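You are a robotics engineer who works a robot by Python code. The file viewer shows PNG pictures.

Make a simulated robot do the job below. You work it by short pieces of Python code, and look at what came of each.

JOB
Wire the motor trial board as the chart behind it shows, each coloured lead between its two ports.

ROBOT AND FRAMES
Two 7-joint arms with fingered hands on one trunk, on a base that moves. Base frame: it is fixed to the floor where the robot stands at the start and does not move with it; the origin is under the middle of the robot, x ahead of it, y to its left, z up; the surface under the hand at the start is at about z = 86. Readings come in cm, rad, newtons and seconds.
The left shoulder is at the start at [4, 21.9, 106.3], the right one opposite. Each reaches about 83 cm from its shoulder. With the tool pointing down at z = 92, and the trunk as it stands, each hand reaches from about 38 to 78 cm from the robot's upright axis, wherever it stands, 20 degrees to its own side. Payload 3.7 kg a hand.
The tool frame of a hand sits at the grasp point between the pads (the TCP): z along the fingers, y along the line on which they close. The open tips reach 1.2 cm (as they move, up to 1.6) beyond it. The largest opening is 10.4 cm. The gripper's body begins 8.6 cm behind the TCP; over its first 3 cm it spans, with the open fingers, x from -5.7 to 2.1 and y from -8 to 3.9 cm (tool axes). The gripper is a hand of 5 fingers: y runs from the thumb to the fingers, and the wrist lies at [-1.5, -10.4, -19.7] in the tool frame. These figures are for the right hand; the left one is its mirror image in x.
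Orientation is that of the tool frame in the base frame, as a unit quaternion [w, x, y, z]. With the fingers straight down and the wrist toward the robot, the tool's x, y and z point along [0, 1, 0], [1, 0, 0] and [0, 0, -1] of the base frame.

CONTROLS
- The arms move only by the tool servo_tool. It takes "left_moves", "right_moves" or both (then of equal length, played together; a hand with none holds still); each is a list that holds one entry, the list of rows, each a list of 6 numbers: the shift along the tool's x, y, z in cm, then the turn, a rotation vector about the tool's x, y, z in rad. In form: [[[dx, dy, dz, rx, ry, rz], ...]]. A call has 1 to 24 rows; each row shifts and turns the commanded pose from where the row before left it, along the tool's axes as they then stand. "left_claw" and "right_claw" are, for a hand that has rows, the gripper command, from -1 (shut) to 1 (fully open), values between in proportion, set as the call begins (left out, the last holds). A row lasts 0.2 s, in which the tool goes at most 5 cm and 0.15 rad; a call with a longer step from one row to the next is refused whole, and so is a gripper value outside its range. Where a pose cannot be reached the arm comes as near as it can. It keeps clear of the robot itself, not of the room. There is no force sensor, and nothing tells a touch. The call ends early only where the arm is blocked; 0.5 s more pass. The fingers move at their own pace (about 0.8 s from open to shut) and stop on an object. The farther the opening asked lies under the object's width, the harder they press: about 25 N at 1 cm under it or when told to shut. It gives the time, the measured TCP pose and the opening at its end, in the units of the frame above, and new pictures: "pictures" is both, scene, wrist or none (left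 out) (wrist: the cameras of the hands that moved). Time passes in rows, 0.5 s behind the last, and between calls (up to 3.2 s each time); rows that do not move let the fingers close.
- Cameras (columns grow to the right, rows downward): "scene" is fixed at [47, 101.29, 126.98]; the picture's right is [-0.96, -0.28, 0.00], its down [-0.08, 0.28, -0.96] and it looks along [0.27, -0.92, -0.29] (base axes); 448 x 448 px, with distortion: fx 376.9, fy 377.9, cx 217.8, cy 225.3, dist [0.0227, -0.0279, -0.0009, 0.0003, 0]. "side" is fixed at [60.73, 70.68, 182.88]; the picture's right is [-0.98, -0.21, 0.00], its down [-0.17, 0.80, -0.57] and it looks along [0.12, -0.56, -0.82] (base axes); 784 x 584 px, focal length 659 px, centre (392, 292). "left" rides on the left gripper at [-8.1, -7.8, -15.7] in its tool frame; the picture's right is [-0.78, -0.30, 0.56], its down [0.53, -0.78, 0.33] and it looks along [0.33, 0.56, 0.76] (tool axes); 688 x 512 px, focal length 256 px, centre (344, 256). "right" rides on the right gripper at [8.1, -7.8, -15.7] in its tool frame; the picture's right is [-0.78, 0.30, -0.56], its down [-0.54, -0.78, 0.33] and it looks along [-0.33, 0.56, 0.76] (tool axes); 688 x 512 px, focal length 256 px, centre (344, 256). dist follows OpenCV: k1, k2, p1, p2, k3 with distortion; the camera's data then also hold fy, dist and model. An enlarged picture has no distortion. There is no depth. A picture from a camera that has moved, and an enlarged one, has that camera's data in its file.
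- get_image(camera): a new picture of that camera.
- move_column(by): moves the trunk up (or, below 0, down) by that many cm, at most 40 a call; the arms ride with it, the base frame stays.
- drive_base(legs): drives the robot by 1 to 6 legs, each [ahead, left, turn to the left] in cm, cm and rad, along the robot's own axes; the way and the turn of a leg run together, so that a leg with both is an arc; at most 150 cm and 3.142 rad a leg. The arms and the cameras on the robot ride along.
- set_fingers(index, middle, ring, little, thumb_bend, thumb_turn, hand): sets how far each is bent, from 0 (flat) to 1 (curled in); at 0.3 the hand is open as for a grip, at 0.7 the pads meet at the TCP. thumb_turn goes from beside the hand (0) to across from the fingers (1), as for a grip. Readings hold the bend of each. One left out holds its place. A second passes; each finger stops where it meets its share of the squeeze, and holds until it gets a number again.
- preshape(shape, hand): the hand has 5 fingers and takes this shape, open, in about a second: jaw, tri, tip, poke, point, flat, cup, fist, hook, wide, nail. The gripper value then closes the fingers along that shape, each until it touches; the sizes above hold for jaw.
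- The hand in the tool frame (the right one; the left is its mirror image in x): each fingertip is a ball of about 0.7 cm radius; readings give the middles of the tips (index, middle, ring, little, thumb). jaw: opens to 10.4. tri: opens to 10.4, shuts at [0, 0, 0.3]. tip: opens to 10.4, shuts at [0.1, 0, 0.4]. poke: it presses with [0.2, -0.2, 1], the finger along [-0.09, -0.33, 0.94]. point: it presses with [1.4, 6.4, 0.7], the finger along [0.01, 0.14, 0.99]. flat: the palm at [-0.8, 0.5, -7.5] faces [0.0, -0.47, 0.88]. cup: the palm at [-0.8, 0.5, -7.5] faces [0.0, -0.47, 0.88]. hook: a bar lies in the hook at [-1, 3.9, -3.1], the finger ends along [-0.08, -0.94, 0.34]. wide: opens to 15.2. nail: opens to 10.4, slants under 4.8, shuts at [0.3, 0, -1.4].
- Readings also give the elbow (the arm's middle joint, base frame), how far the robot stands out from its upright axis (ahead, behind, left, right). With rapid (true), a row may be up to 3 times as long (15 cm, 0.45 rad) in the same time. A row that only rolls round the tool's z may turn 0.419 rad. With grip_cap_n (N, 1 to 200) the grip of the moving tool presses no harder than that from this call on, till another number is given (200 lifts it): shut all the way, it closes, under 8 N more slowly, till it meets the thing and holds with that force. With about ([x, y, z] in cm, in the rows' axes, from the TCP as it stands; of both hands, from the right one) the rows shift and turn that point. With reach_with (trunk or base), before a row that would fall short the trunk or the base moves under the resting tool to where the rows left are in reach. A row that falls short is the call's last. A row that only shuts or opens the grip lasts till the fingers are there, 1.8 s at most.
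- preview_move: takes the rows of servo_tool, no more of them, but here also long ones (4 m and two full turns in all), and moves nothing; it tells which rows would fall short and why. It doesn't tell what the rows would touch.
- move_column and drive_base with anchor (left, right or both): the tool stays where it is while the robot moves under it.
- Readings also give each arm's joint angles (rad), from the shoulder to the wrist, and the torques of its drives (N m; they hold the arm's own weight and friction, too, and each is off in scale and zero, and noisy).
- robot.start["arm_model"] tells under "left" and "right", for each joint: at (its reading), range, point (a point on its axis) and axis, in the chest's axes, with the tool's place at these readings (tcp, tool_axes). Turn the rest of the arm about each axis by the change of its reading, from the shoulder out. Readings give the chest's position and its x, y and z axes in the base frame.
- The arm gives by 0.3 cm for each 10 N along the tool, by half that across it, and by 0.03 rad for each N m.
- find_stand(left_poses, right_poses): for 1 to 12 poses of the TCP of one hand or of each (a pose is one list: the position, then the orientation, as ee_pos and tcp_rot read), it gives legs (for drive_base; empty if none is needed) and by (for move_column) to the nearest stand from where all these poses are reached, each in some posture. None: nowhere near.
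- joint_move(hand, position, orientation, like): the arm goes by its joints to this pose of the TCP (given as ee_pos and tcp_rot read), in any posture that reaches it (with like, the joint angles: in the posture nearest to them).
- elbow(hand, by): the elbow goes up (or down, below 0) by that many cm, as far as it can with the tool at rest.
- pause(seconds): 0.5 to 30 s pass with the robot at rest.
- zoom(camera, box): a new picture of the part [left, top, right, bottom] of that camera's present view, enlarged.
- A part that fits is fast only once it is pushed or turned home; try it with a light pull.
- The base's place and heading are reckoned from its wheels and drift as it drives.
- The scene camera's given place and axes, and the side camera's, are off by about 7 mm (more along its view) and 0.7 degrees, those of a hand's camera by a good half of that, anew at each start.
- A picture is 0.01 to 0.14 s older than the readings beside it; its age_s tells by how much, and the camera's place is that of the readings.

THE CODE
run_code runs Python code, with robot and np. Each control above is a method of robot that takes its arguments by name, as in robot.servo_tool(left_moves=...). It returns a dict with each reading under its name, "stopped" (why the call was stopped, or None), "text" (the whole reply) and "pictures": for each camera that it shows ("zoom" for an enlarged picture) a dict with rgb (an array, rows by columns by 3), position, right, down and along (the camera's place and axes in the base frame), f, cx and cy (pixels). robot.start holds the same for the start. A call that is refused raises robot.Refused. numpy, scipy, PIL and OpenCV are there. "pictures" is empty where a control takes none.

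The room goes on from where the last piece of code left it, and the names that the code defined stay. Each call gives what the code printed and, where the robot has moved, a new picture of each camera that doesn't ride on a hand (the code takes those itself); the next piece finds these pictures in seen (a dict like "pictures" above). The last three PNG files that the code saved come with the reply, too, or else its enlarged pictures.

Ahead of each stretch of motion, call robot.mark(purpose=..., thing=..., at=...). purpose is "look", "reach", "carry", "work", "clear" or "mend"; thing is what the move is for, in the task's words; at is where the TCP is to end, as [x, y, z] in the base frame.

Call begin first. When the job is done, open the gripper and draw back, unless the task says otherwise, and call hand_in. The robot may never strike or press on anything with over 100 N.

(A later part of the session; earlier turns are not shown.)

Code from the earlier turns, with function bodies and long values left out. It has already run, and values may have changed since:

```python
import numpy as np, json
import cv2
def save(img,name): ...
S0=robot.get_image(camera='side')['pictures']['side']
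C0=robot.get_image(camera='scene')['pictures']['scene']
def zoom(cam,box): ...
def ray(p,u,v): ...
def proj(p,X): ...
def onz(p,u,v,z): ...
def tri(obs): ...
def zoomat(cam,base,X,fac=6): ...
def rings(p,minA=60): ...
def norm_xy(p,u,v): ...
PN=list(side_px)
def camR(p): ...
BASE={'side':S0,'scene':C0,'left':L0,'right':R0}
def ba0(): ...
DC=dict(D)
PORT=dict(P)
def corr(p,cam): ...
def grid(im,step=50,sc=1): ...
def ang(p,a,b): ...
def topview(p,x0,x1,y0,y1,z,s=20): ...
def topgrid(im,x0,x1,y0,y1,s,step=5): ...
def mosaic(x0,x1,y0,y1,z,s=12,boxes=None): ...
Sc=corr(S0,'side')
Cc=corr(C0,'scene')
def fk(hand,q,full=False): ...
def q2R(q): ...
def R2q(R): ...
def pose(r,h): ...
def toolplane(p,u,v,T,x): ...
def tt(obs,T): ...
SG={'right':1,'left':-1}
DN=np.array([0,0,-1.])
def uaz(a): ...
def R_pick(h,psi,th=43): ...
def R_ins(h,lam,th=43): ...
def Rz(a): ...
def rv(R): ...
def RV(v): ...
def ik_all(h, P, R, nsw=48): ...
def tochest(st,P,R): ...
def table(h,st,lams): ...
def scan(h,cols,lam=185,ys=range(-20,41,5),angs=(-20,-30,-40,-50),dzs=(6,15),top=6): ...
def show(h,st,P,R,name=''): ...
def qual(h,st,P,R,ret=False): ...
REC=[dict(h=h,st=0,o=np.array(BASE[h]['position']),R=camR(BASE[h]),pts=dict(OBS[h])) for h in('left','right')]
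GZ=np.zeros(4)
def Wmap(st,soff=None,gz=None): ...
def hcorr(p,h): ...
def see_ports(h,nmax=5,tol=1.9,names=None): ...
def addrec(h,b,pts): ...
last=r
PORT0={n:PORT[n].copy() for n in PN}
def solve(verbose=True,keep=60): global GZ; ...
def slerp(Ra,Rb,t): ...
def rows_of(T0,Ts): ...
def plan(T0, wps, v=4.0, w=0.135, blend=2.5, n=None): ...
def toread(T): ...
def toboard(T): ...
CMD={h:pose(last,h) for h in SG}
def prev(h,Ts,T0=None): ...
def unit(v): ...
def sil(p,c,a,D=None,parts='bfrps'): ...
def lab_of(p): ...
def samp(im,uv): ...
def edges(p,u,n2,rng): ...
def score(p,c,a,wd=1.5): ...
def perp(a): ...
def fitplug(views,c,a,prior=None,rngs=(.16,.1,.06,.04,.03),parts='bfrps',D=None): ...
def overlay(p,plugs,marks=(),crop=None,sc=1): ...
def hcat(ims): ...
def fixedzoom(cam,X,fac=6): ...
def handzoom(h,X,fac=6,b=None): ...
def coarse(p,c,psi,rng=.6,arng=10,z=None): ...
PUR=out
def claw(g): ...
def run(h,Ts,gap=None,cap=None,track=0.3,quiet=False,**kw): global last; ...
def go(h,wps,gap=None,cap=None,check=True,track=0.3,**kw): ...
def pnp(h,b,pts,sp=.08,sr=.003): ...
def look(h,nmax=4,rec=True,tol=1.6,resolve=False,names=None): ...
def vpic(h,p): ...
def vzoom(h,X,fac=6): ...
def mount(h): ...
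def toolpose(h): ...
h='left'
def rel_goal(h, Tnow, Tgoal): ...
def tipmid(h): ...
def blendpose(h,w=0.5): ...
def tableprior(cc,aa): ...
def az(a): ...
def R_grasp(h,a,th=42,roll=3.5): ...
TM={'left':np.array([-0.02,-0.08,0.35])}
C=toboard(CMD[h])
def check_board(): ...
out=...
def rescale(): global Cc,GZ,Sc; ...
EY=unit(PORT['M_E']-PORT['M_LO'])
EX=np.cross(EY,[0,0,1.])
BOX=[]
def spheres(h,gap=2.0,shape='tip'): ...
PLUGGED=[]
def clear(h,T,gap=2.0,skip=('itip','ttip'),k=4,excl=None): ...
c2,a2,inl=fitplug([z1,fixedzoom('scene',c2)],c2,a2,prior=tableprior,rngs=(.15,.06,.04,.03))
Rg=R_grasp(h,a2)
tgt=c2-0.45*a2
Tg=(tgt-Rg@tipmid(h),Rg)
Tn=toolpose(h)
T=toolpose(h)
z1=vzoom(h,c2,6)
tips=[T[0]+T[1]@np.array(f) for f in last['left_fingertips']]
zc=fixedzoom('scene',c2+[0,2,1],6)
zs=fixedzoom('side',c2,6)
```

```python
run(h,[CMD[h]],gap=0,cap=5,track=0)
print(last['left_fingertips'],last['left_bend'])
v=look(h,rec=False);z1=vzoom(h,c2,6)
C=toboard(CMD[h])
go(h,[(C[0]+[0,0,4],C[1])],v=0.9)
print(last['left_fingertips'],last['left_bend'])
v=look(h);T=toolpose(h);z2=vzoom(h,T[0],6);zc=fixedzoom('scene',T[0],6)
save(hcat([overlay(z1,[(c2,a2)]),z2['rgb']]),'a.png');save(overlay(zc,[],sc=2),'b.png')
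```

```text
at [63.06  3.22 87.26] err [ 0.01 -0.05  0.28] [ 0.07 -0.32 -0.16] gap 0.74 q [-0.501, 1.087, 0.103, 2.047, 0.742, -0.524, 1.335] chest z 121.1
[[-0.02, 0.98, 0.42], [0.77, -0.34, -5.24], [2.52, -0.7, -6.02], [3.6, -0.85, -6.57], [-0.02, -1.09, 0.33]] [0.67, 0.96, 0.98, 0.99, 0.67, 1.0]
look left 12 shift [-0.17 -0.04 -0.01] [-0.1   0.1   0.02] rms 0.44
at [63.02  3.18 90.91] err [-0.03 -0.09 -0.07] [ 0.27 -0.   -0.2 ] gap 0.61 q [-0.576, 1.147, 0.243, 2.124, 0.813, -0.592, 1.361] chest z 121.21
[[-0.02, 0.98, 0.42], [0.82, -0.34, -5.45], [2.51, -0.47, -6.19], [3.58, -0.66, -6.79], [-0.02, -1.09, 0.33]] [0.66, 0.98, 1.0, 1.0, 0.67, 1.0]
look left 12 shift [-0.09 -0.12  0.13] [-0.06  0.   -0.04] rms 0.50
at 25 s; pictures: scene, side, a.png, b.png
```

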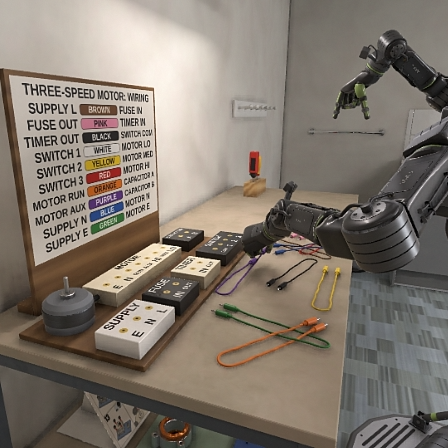

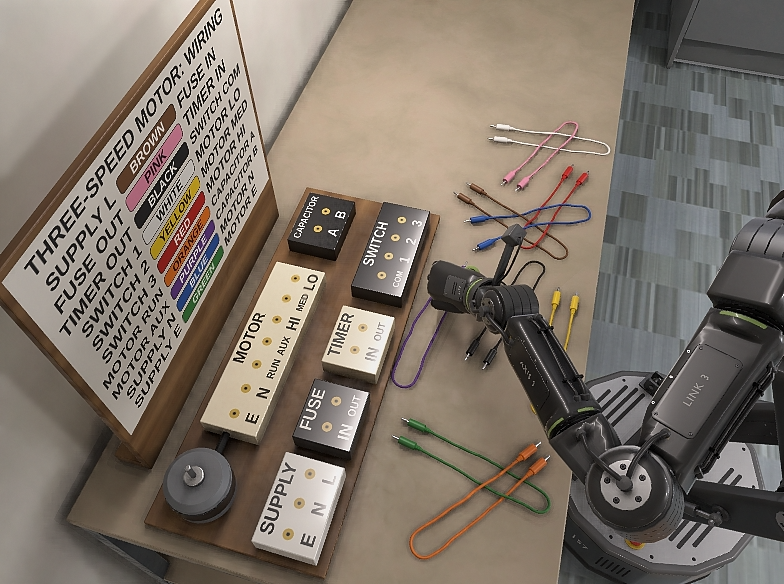

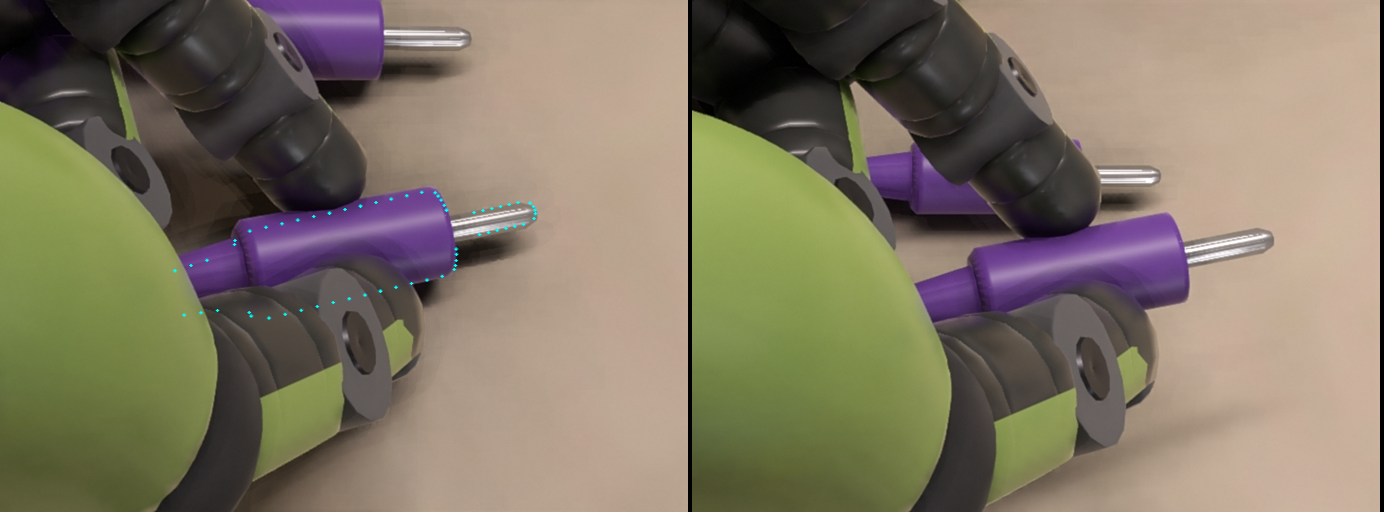

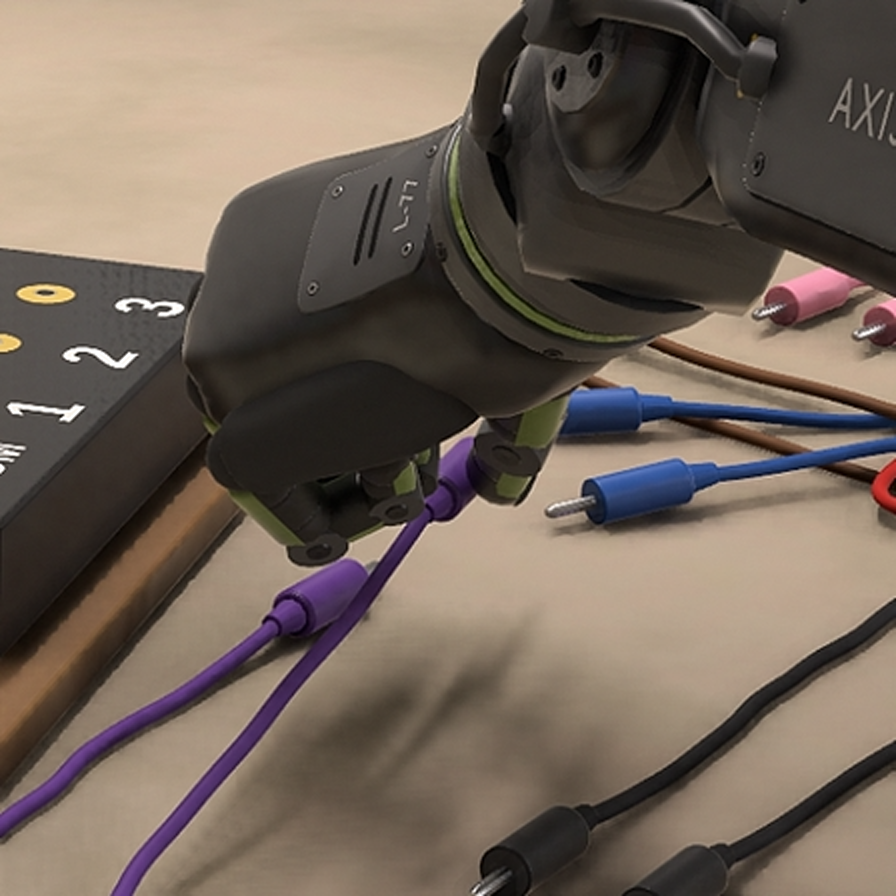

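```python
INH={}
def inhand(h,extra=(),init=None,rngs=(.25,.16,.1,.06,.04,.03),fac=6):
    T=toolpose(h);ct,at=init or INH[h];z=vzoom(h,T[0]+T[1]@(ct+0.5*at),fac);ym=tipmid(h)[1]
    pr=lambda cc,aa:[((T[1].T@(cc-T[0]))[1]-ym)/0.12,(T[1].T@aa)[1]/0.07]
    c,a,inl=fitplug([z]+list(extra),T[0]+T[1]@ct,T[1]@at,prior=pr,rngs=rngs)
    INH[h]=(T[1].T@(c-T[0]),T[1].T@a);ct,at=INH[h]
    d=ct-tipmid(h);print('in hand c',ct,'a',at,'theta %.1f'%np.degrees(np.arctan2(at[2],SG[h]*at[0])),'off-line %.2f'%np.linalg.norm(d-(d@at)*at),'along %.2f'%(d@at),inl)
    return c,a,z
Tpick=toboard(pose(last,h));
init=(np.array([0.05,-0.05,1.05]),unit(np.array([-0.74,0,0.67])))
c,a,z=inhand(h,init=init)
im1=overlay(z,[(c,a)])
def R_up(h,lam,at=None):
    at=INH[h][1] if at is None else at
    R=R_ins(h,lam,np.degrees(np.arctan2(at[2],SG[h]*at[0])));w=R@at;x=np.cross(w,DN);return RV(x/max(np.linalg.norm(x),1e-9)*np.arcsin(min(1,np.linalg.norm(x))))@R
robot.mark(purpose='carry',thing='purple lead to CAPACITOR B',at=(PORT['CAP_B']+[0,0,2]).tolist())
C=toboard(CMD[h]);Ru=R_up(h,195)
go(h,[(C[0]+[0,0,4],slerp(C[1],Ru,0.15)),(np.array([67,-2,99.]),Ru)],w=0.12)
print(last['left_fingertips'])
v=look(h,resolve=True);c,a,z=inhand(h)
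save(hcat([im1,overlay(z,[(c,a)])]),'a.png');save(v['rgb'],'b.png');save(hcat([fixedzoom('scene',c,2.5)['rgb'],fixedzoom('side',c,2.5)['rgb']]),'c.png')
```

```text
in hand c [0.05 0.01 0.93] a [-0.76 -0.05  0.65] theta 40.7 off-line 0.48 along 0.31 [0.67]
at [66.74 -1.77 99.09] err [-0.06 -0.13 -0.01] [-0.25 -0.05  0.04] gap 0.0 q [-0.827, 2.278, 0.251, 2.327, 0.073, -1.031, 1.211] chest z 121.24
[[-0.21, 0.43, 0.43], [0.81, -0.31, -5.7], [2.51, -0.52, -6.28], [3.73, -0.62, -6.94], [-0.03, -0.73, 0.28]]
rms 0.34 N 14
left [-0.09 -0.14 -0.08] [ 0.09 -0.2  -0.35] +- [0.07 0.08 0.18]
right [-0.18 -0.26 -0.15] [ 0.01 -0.24  0.34] +- [0.11 0.11 0.19]
GZ -0.13 [ 0.    0.   -0.01] +- [0.1 0.  0.  0. ] stand [ 0.26 -0.39] -0.35 last e [-0.05 -0.07 -0.  ] [-0.01 -0.01 -0.02]
look left 6 shift [-0.28 -0.2   0.07] [-0.01 -0.03 -0.02] rms 1.06
in hand c [-0.01 -0.06  0.8 ] a [-0.63  0.03  0.77] theta 50.7 off-line 0.38 along 0.28 [0.2]
at 29 s; pictures: scene, side, a.png, b.png, c.png
```

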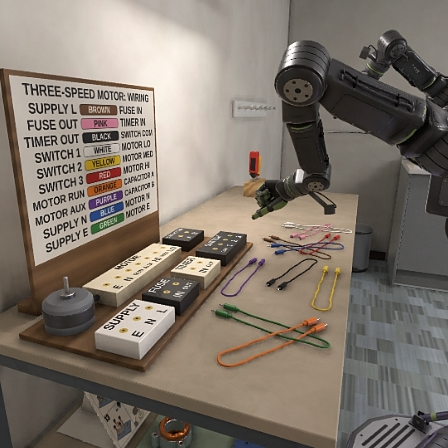

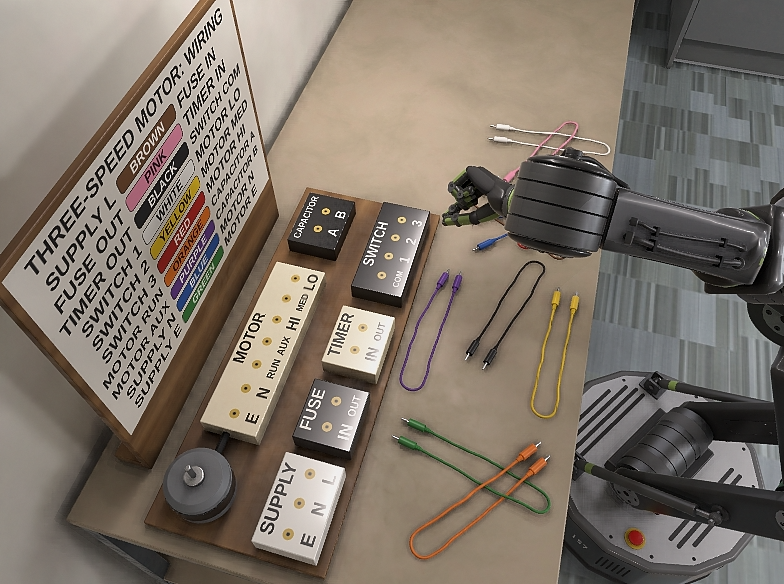

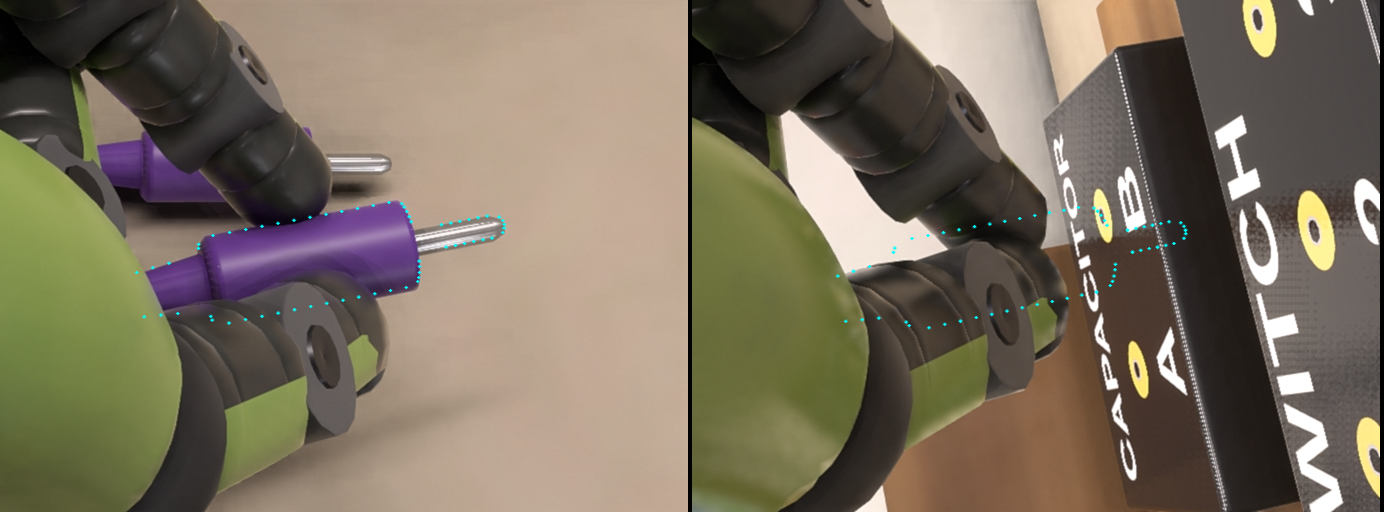

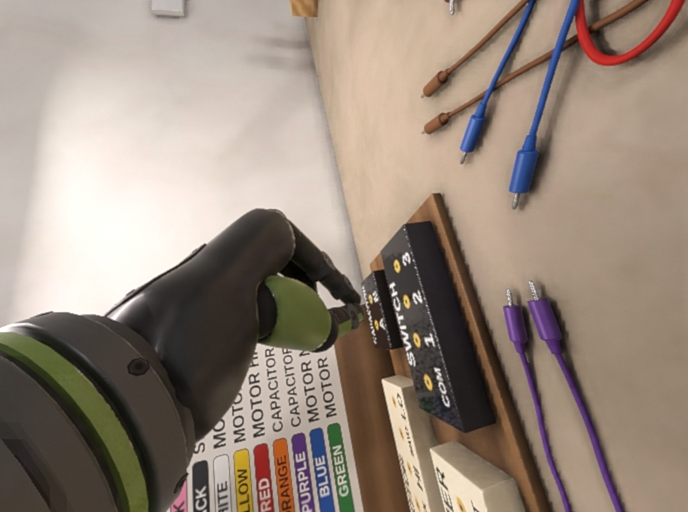

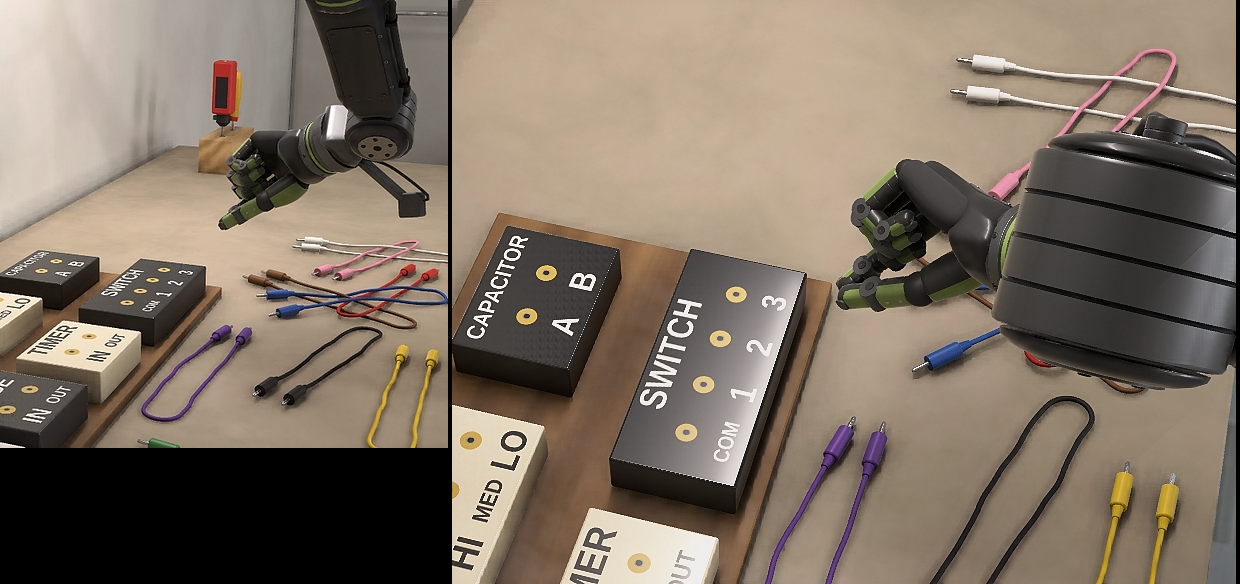

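```python
robot.mark(purpose='mend',thing='purple lead, first plug',at=[64,2,87])
r=robot.preshape(shape='nail',hand='left');last=r;print(r['left_fingertips'],r['left_bend'],r['left_finger_gap'])
run(h,[CMD[h]],gap=2.1,cap=5)
print(last['left_fingertips'],last['left_bend'])
v=look(h,rec=False);T=toolpose(h);tips=[T[0]+T[1]@np.array(f) for f in last['left_fingertips']];m=(tips[0]+tips[4])/2
z=vzoom(h,m,6);zs=fixedzoom('side',m+[-2,0,2],6);zc=fixedzoom('scene',m+[-2,0,2],6)
save(grid(overlay(z,[],tips)),'a.png');save(grid(overlay(zs,[],tips,crop=(m+[-2,0,2],450),sc=3)),'b.png');save(grid(overlay(zc,[],tips,sc=2)),'c.png')
```

```text
[[0.03, 5.41, 0.33], [0.96, -0.38, -4.94], [2.51, -0.68, -5.92], [3.6, -0.87, -6.36], [-0.04, -5.58, 0.34]] [0.33, 0.94, 0.97, 0.98, 0.33, 0.98] 9.52
at [66.73 -1.75 99.09] err [-0.05 -0.07 -0.01] [-0.19  0.07  0.03] gap 2.09 q [-0.826, 2.278, 0.253, 2.327, 0.075, -1.03, 1.211] chest z 121.22
[[-0.32, 1.55, -1.36], [0.88, -0.41, -4.8], [2.51, -0.57, -5.58], [3.69, -0.85, -6.16], [-0.2, -2.0, -1.52]] [0.72, 0.94, 0.95, 0.96, 0.5, 1.0]
look left 5 shift [-0.25 -0.21  0.06] [-0.01 -0.01  0.03] rms 1.08
at 33 s; pictures: scene, side, a.png, b.png, c.png
```

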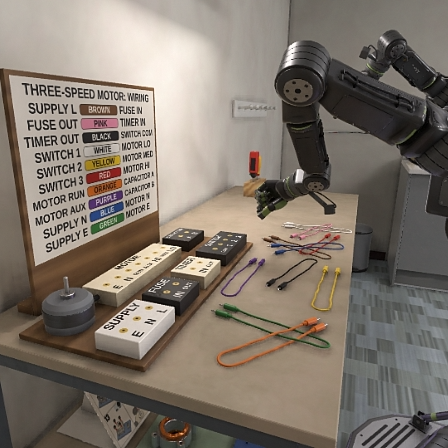

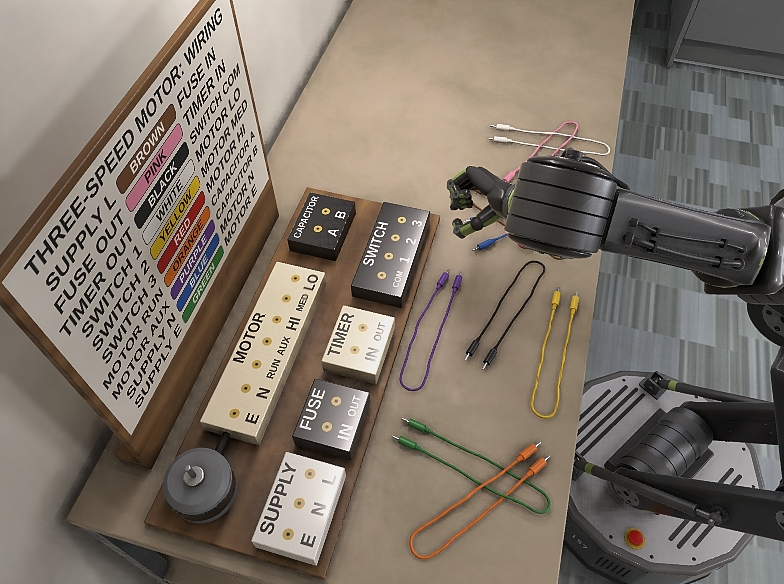

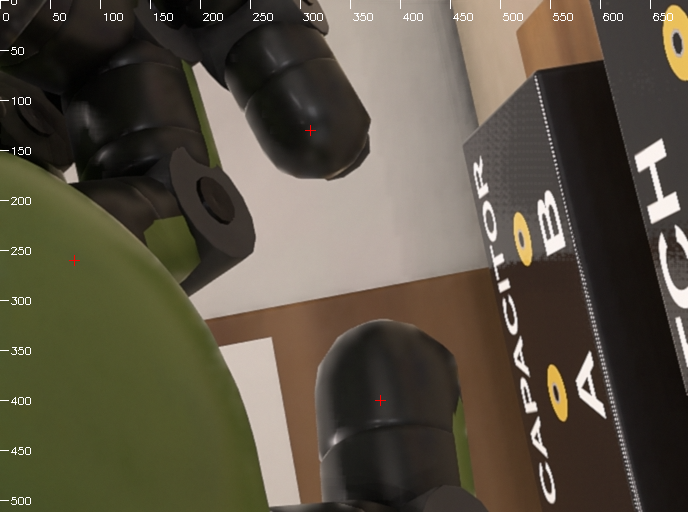

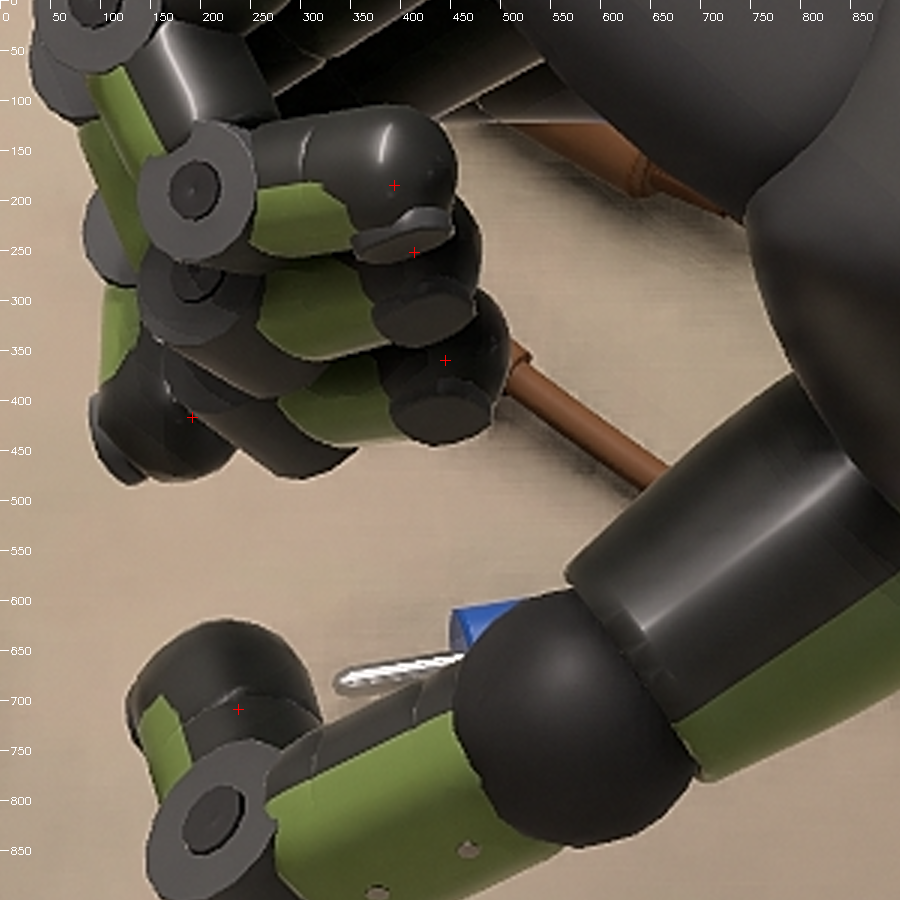

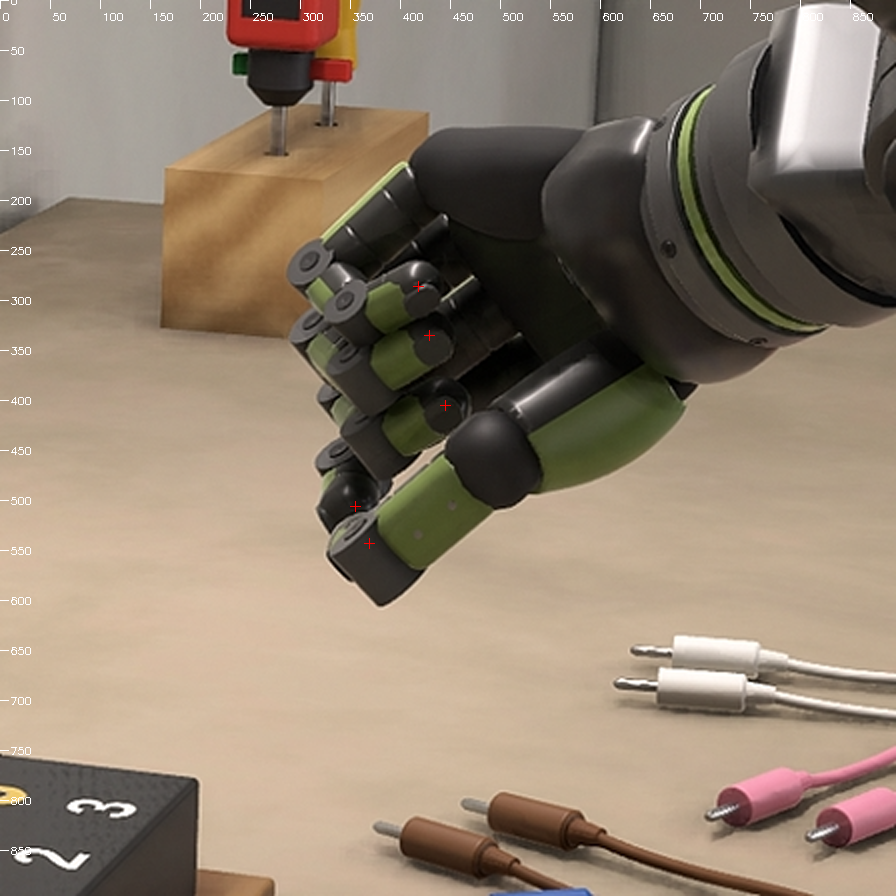

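```python
zs=fixedzoom('side',[65.5,2,86.3]);zc=fixedzoom('scene',[65.5,2,86.3]);zl=vzoom(h,[65.5,2,86.3],4)
out=[]
for x,y,ps in[(66.4,1.7,-109),(64.0,1.6,-102)]:
    c,a=coarse(zs,[x,y,86.31],ps);c,a,inl=fitplug([zs,zc],c,a,prior=tableprior);out.append((c,a));print(c,az(a),inl)
PUR=out
save(hcat([overlay(p,out,crop=([65.3,2,86.3],250),sc=s) for p,s in((zs,2),(zc,2),(zl,1))]),'a.png')
# finger joints in the nail shape, by triangulation
zs2=fixedzoom('side',m+[-2,0,2],6);zc2=fixedzoom('scene',m+[-2,0,2],6);u0=proj(zs2,m+[-2,0,2])
f=lambda u,v:((u-450)/3+u0[0],(v-450)/3+u0[1])
for n,s_,c_ in [('thumb IP disc',(213,820),(354,530)),('little DIP disc',(193,189),(346,300)),('little PIP disc',(95,5),(309,260)),('thumb MCP',(575,720),(493,460))]:
    print(n,tt([(zs2,*f(*s_)),(zc2,c_[0]/2,c_[1]/2)],T))
```

```text
[66.28  1.64 86.35] -106.06221166452079 [1.   0.95]
[63.67  1.71 86.35] -96.55211380826398 [0.98 0.87]
thumb IP disc (array([ 0.88, -3.95, -1.75]), [0.02, 0.02])
little DIP disc (array([ 4.41, -0.4 , -4.59]), [0.02, 0.02])
little PIP disc (array([ 5.3 ,  1.3 , -4.35]), [0.0, 0.0])
thumb MCP (array([ 0.32, -4.41, -5.27]), [0.01, 0.01])
at 33 s; pictures: a.png
```

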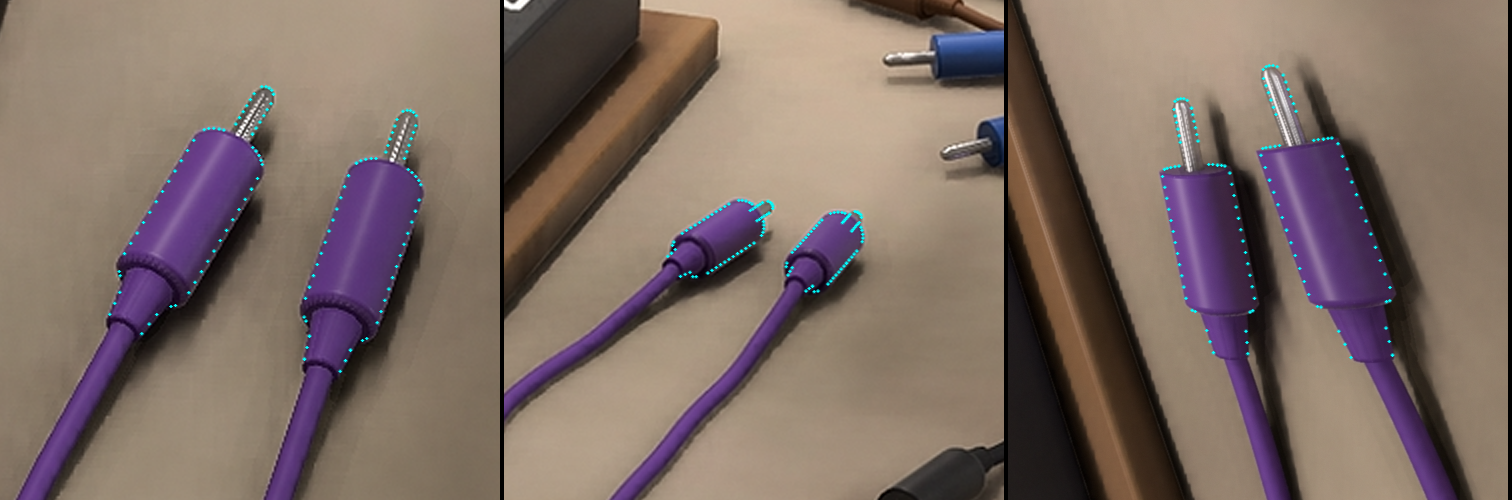

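```python
r=robot.preshape(shape='tip',hand='left');last=r
c2,a2=PUR[1];Rg=R_grasp(h,a2,42,1.0);TM={'left':np.array([-0.02,-0.08,0.38])}
tgt=c2-0.25*a2;tgt[2]=86.76
robot.mark(purpose='mend',thing='purple lead, first plug',at=[float(c2[0]),float(c2[1]),87])
go(h,[(tgt+[0,0,6]-Rg@TM[h],slerp(Rg,CMD[h][1],0.12)),(tgt+[0,0,2.2]-Rg@TM[h],Rg)],gap=1.8)
v=look(h,resolve=True);print(last['left_fingertips'])
z1=vzoom(h,c2,6);c2,a2,inl=fitplug([z1,fixedzoom('scene',c2)],c2,a2,prior=tableprior,rngs=(.15,.06,.04,.03));print(c2,az(a2),inl)
tgt=c2-0.25*a2;tgt[2]=86.76;Tg=(tgt-Rg@tipmid(h),Rg);print(clear(h,Tg,1.8))
go(h,[rel_goal(h,toolpose(h),Tg)],v=1.2,track=0)
print(last['left_fingertips'])
v=look(h);T=toolpose(h);print('tip mid',T[0]+T[1]@tipmid(h),'want',tgt,'tips',[T[0]+T[1]@np.array(last['left_fingertips'][i]) for i in(0,4)])
z2=vzoom(h,c2,6)
save(hcat([overlay(z1,[(c2,a2)]),overlay(z2,[(c2,a2)])]),'b.png')
```

```text
at [63.62  2.6  89.47] err [-0.01  0.04  0.11] [ 0.22  0.02 -0.  ] gap 1.59 q [-0.567, 1.316, 0.073, 2.093, 0.497, -0.435, 1.752] chest z 120.94
rms 0.54 N 15
left [-0.09 -0.14 -0.08] [ 0.09 -0.2  -0.35] +- [0.07 0.08 0.18]
right [-0.18 -0.25 -0.14] [ 0.01 -0.23  0.33] +- [0.11 0.11 0.19]
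GZ -0.13 [ 0.    0.   -0.01] +- [0.1 0.  0.  0. ] stand [ 0.26 -0.39] -0.35 last e [-0.   -0.01 -0.08] [-0.1   0.13 -0.03]
look left 12 shift [-0.16 -0.11 -0.01] [-0.04  0.05  0.01] rms 0.46
[[-0.08, 1.44, 0.42], [0.86, -0.4, -4.71], [2.47, -0.7, -5.43], [3.53, -0.81, -6.2], [-0.01, -1.68, 0.34]]
[63.73  1.69 86.3 ] -96.85653665792107 [0.69 0.77]
[(0.75, 'lPIP', 'table'), (1.29, 'lDIP', 'table'), (1.32, 'iDIP', 'table'), (1.34, 'rPIP', 'table')]
at [64.03  2.59 87.08] err [ 0.14  0.04 -0.01] [-0.04 -0.02  0.2 ] gap 1.59 q [-0.459, 1.25, -0.051, 2.033, 0.464, -0.412, 1.717] chest z 120.94
[[-0.08, 1.44, 0.42], [0.86, -0.4, -4.71], [2.47, -0.7, -5.43], [3.53, -0.81, -6.2], [-0.07, -1.72, 0.35]]
look left 12 shift [-0.1  -0.05  0.11] [0.03 0.1  0.05] rms 0.40
tip mid [63.82  1.88 86.81] want [63.76  1.94 86.76] tips [array([65.39,  1.68, 86.77]), array([62.26,  2.08, 86.86])]
at 38 s; pictures: scene, side, b.png
```

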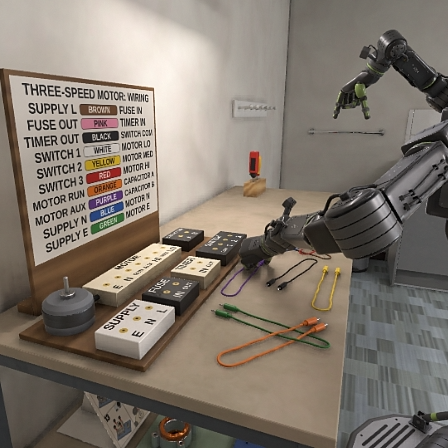

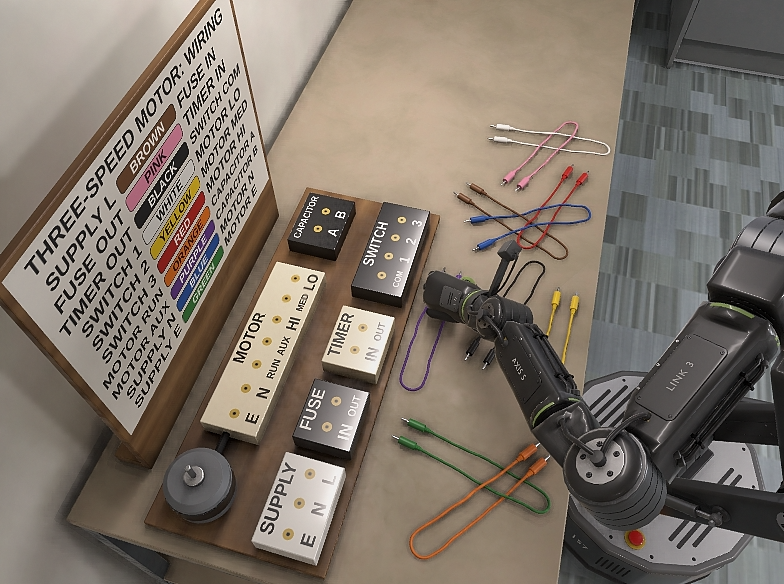

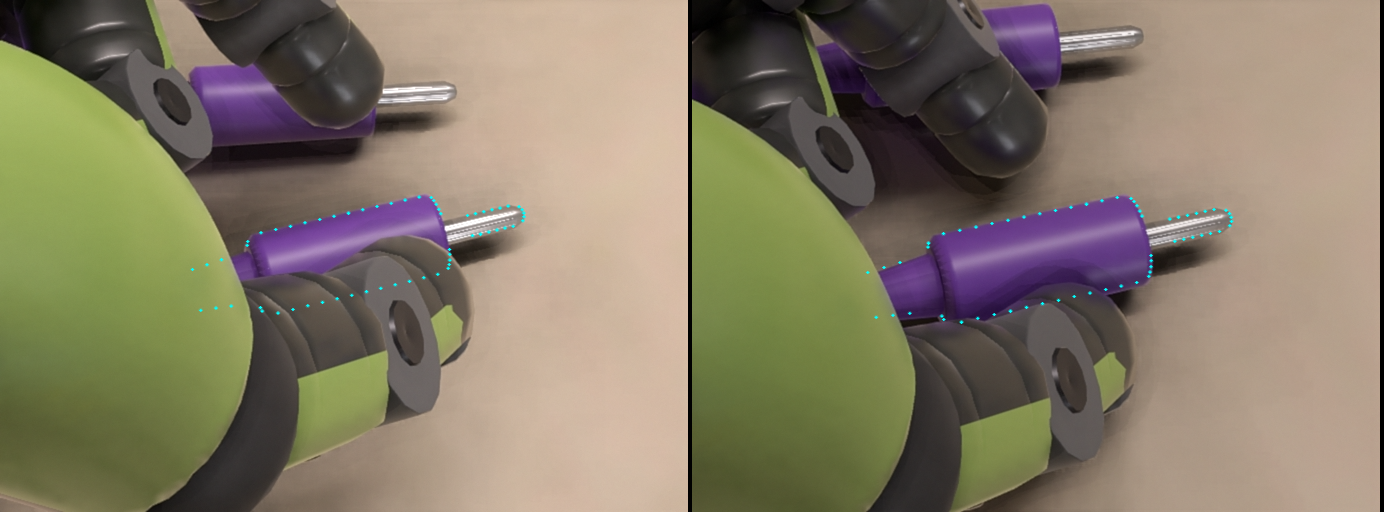

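```python
C=toboard(CMD[h]);run(h,[toread((C[0]-[0,0,0.15],C[1]))],gap=0,cap=2,track=0)
print(last['clock'],last['left_fingertips'],last['left_bend'])
v=look(h,rec=False);T=toolpose(h);print('tips',[T[0]+T[1]@np.array(last['left_fingertips'][i]) for i in(0,4)])
BOXH=[285,245,400,331]
def hz(h):
    b=BOXH if h=='left' else [688-BOXH[2],BOXH[1],688-BOXH[0],BOXH[3]]
    return zoom(h,b)
def camfit(h,z,init=None,rngs=(.2,.1,.06,.04,.03)):
    o,R=mount(h);q=dict(z);q['position']=o;q['right'],q['down'],q['along']=R.T;ct,at=init or INH[h];ym=tipmid(h)[1]
    ct,at,inl=fitplug([q],ct,at,prior=lambda cc,aa:[(cc[1]-ym)/0.12,aa[1]/0.07],rngs=rngs)
    d=ct-tipmid(h);print('t',last['clock'],'c',ct,'a',at,'theta %.1f'%np.degrees(np.arctan2(at[2],SG[h]*at[0])),'off-line %.2f'%np.linalg.norm(d-(d@at)*at),'along %.2f'%(d@at),inl,'tip px',proj(q,ct+2.75*at),'gap',last[h+'_finger_gap'])
    INH[h]=(ct,at);return q,overlay(q,[(ct,at)])
INH[h]=(T[1].T@(c2-T[0]),T[1].T@a2)
ims=[camfit(h,hz(h))[1]]
C=toboard(CMD[h]);go(h,[(C[0]+[0,0,2.2],C[1])],v=1.0,check=False)
print(last['clock'],last['left_fingertips'],last['left_bend']);ims.append(camfit(h,hz(h))[1])
last=robot.pause(seconds=1.5);print(last['clock'],last['left_fingertips'],last['left_bend']);ims.append(camfit(h,hz(h))[1])
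save(hcat([i[60:460,100:640] for i in ims]),'a.png')
```

```text
at [64.    2.62 87.09] err [0.11 0.07 0.15] [-0.14 -0.06  0.3 ] gap 0.01 q [-0.461, 1.246, -0.049, 2.033, 0.463, -0.412, 1.717] chest z 121.05
38.8 [[-0.13, 0.88, 0.45], [0.86, -0.4, -4.71], [2.47, -0.7, -5.43], [3.53, -0.81, -6.2], [-0.12, -1.25, 0.43]] [0.63, 0.93, 0.95, 0.96, 0.67, 1.0]
look left 12 shift [-0.23 -0.16  0.12] [-0.02  0.02 -0.02] rms 0.72
tips [array([64.83,  1.71, 86.79]), array([62.71,  1.95, 86.83])]
t 38.8 c [-0.05 -0.27  0.6 ] a [-0.72  0.02  0.69] theta 43.7 off-line 0.19 along 0.05 [0.52] tip px [603.53 336.14] gap 0.01
at [63.96  2.57 88.98] err [ 0.07  0.02 -0.16] [-0.11  0.12  0.32] gap 0.47 q [-0.532, 1.293, 0.042, 2.079, 0.494, -0.435, 1.742] chest z 121.02
40.2 [[-0.09, 0.97, 0.39], [0.88, -0.37, -5.12], [2.57, -0.62, -5.91], [3.57, -0.74, -6.5], [-0.01, -1.22, 0.3]] [0.66, 0.95, 0.97, 0.98, 0.67, 1.0]
t 40.2 c [ 0.11 -0.03  0.72] a [-0.74 -0.02  0.67] theta 41.9 off-line 0.40 along 0.13 [0.7] tip px [596.14 333.35] gap 0.47
41.8 [[-0.07, 1.04, 0.39], [0.88, -0.37, -5.12], [2.57, -0.62, -5.91], [3.57, -0.74, -6.5], [-0.12, -1.3, 0.25]] [0.66, 0.95, 0.97, 0.99, 0.67, 1.0]
t 41.8 c [ 0.09 -0.05  0.79] a [-0.75 -0.    0.66] theta 41.0 off-line 0.49 along 0.17 [0.61] tip px [599.26 330.13] gap 0.43
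at 42 s; pictures: scene, side, a.png
```

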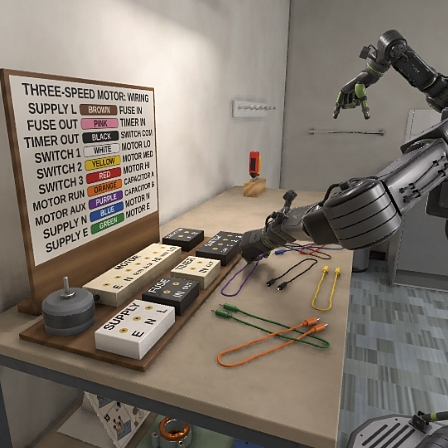

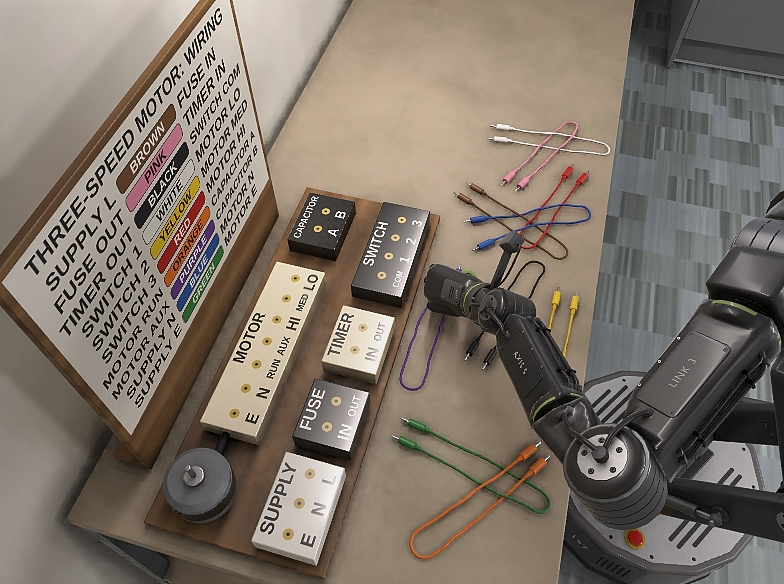

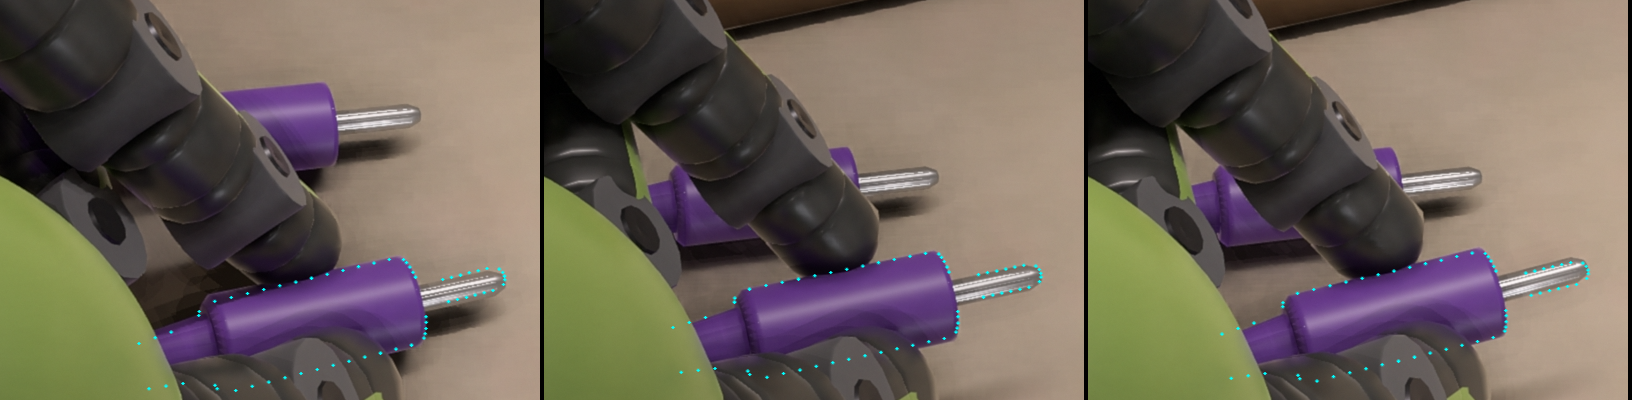

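```python
BOXH=[300,272,415,358]
za=hz(h);last=robot.pause(seconds=2);zb=hz(h);print(last['clock'],last['left_fingertips'],last['left_bend'])
i1=camfit(h,za)[1];i2=camfit(h,zb)[1]
d=np.clip(128+2*(zb['rgb'].astype(int)-za['rgb'].astype(int)),0,255).astype(np.uint8)
save(hcat([i2,d]),'a.png')
```

```text
43.8 [[-0.07, 1.04, 0.39], [0.88, -0.37, -5.12], [2.57, -0.62, -5.91], [3.57, -0.74, -6.5], [-0.12, -1.3, 0.25]] [0.66, 0.95, 0.97, 0.99, 0.66, 1.0]
t 43.8 c [ 0.12 -0.01  0.85] a [-0.77  0.01  0.64] theta 39.7 off-line 0.55 along 0.18 [0.69] tip px [509.37 164.09] gap 0.59
t 43.8 c [ 0.12 -0.01  0.83] a [-0.77 -0.01  0.63] theta 39.3 off-line 0.54 along 0.15 [0.67] tip px [510.3  167.15] gap 0.59
at 44 s; pictures: scene, side, a.png
```

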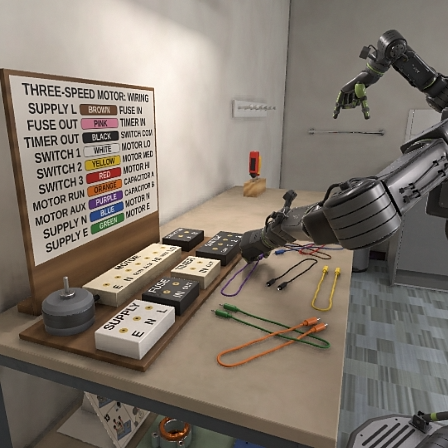

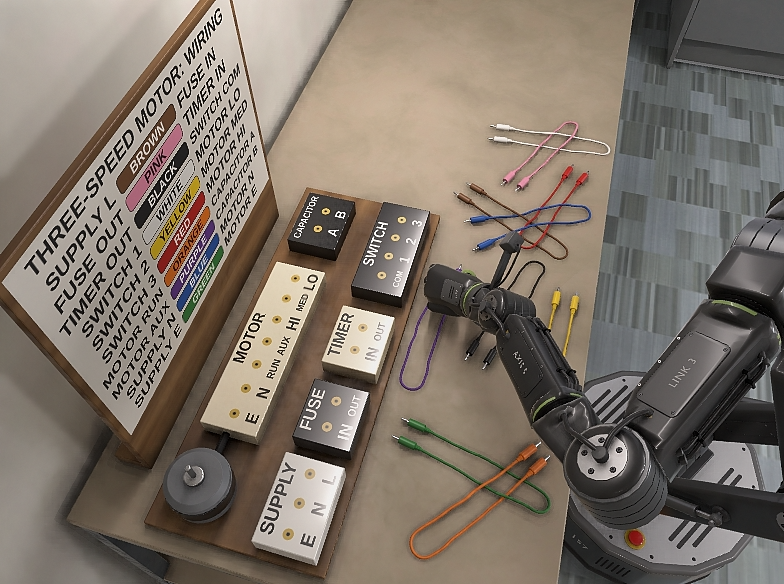

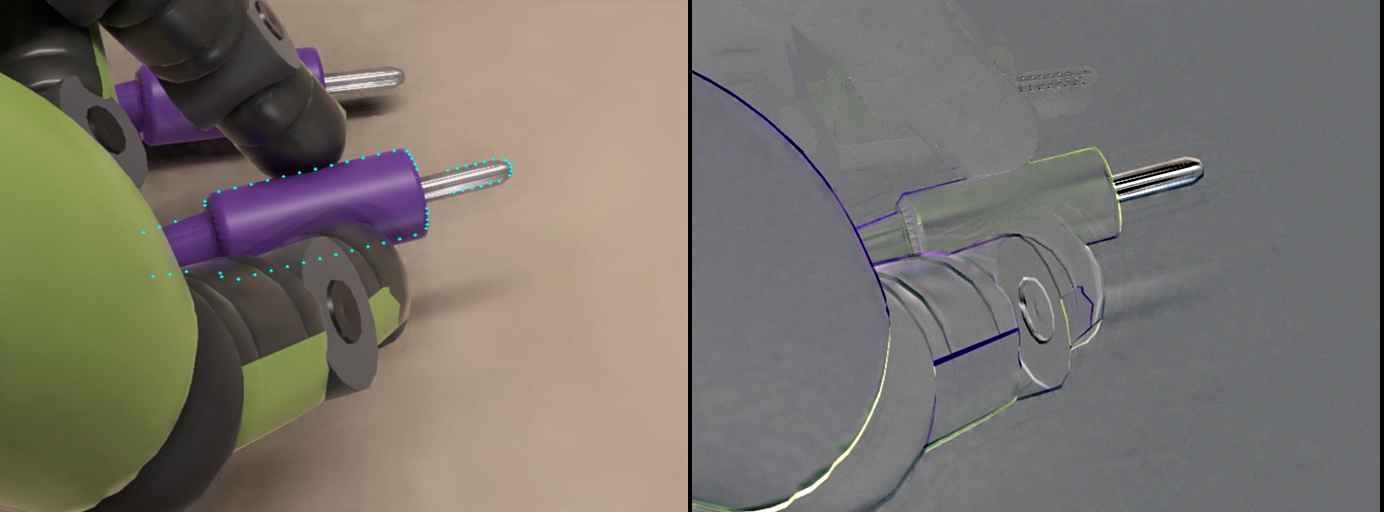

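```python
def hoverpose(h,port,lam,dz):
    R=R_up(h,lam);ct,at=INH[h];return PORT[port]+[0,0,dz]-R@(ct+2.75*at),R
port='CAP_B';H=hoverpose(h,port,195,1.0);print(clear(h,(H[0]-[0,0,2.4],H[1]),1.1))
robot.mark(purpose='carry',thing='purple lead to CAPACITOR B',at=H[0].tolist())
C=toboard(CMD[h])
go(h,[(C[0]+[0,0,4],slerp(C[1],H[1],0.15)),(np.array([72,-2,99.]),slerp(C[1],H[1],0.75)),(H[0]+[-3,0,3],H[1]),H],w=0.13,v=3.5)
print(last['clock'],last['left_fingertips'])
q,im=camfit(h,hz(h))
v=look(h)
save(hcat([im,v['rgb']]),'a.png')
T=toolpose(h);c=T[0]+T[1]@INH[h][0];a=T[1]@INH[h][1];print('tip - port',c+2.75*a-PORT[port],a)
save(hcat([overlay(fixedzoom('scene',c),[(c,a)],sc=2,crop=(c,300)),overlay(fixedzoom('side',c),[(c,a)],sc=2,crop=(c,300))]),'b.png')
```

```text
[(0.74, 'ttip', 'CAP_B'), (0.84, 'itip', 'CAP_B'), (1.5, 'iDIP', 'CAP_B'), (1.83, 'tIP', 'CAP_B')]
at [89.1  -5.92 94.92] err [0.16 0.13 0.27] [ 0.11 -0.15 -0.07] gap 0.0 q [0.862, 0.824, -0.805, 1.332, 0.485, -0.724, -0.412] chest z 121.1
48.3 [[-0.25, 0.34, 0.34], [0.88, -0.37, -5.12], [2.45, -0.6, -5.98], [3.75, -0.66, -6.59], [-0.01, -0.83, 0.3]]
t 48.3 c [-0.16 -0.28  0.15] a [-0.81 -0.03  0.59] theta 36.2 off-line 0.16 along -0.08 [0.1] tip px [516.04 161.54] gap 0.0
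look left 4 shift [-0.04 -0.29  0.05] [0.17 0.1  0.06] rms 1.21
tip - port [-0.92 -0.09  1.51] [-0.05  0.   -1.  ]
at 48 s; pictures: scene, side, a.png, b.png
```

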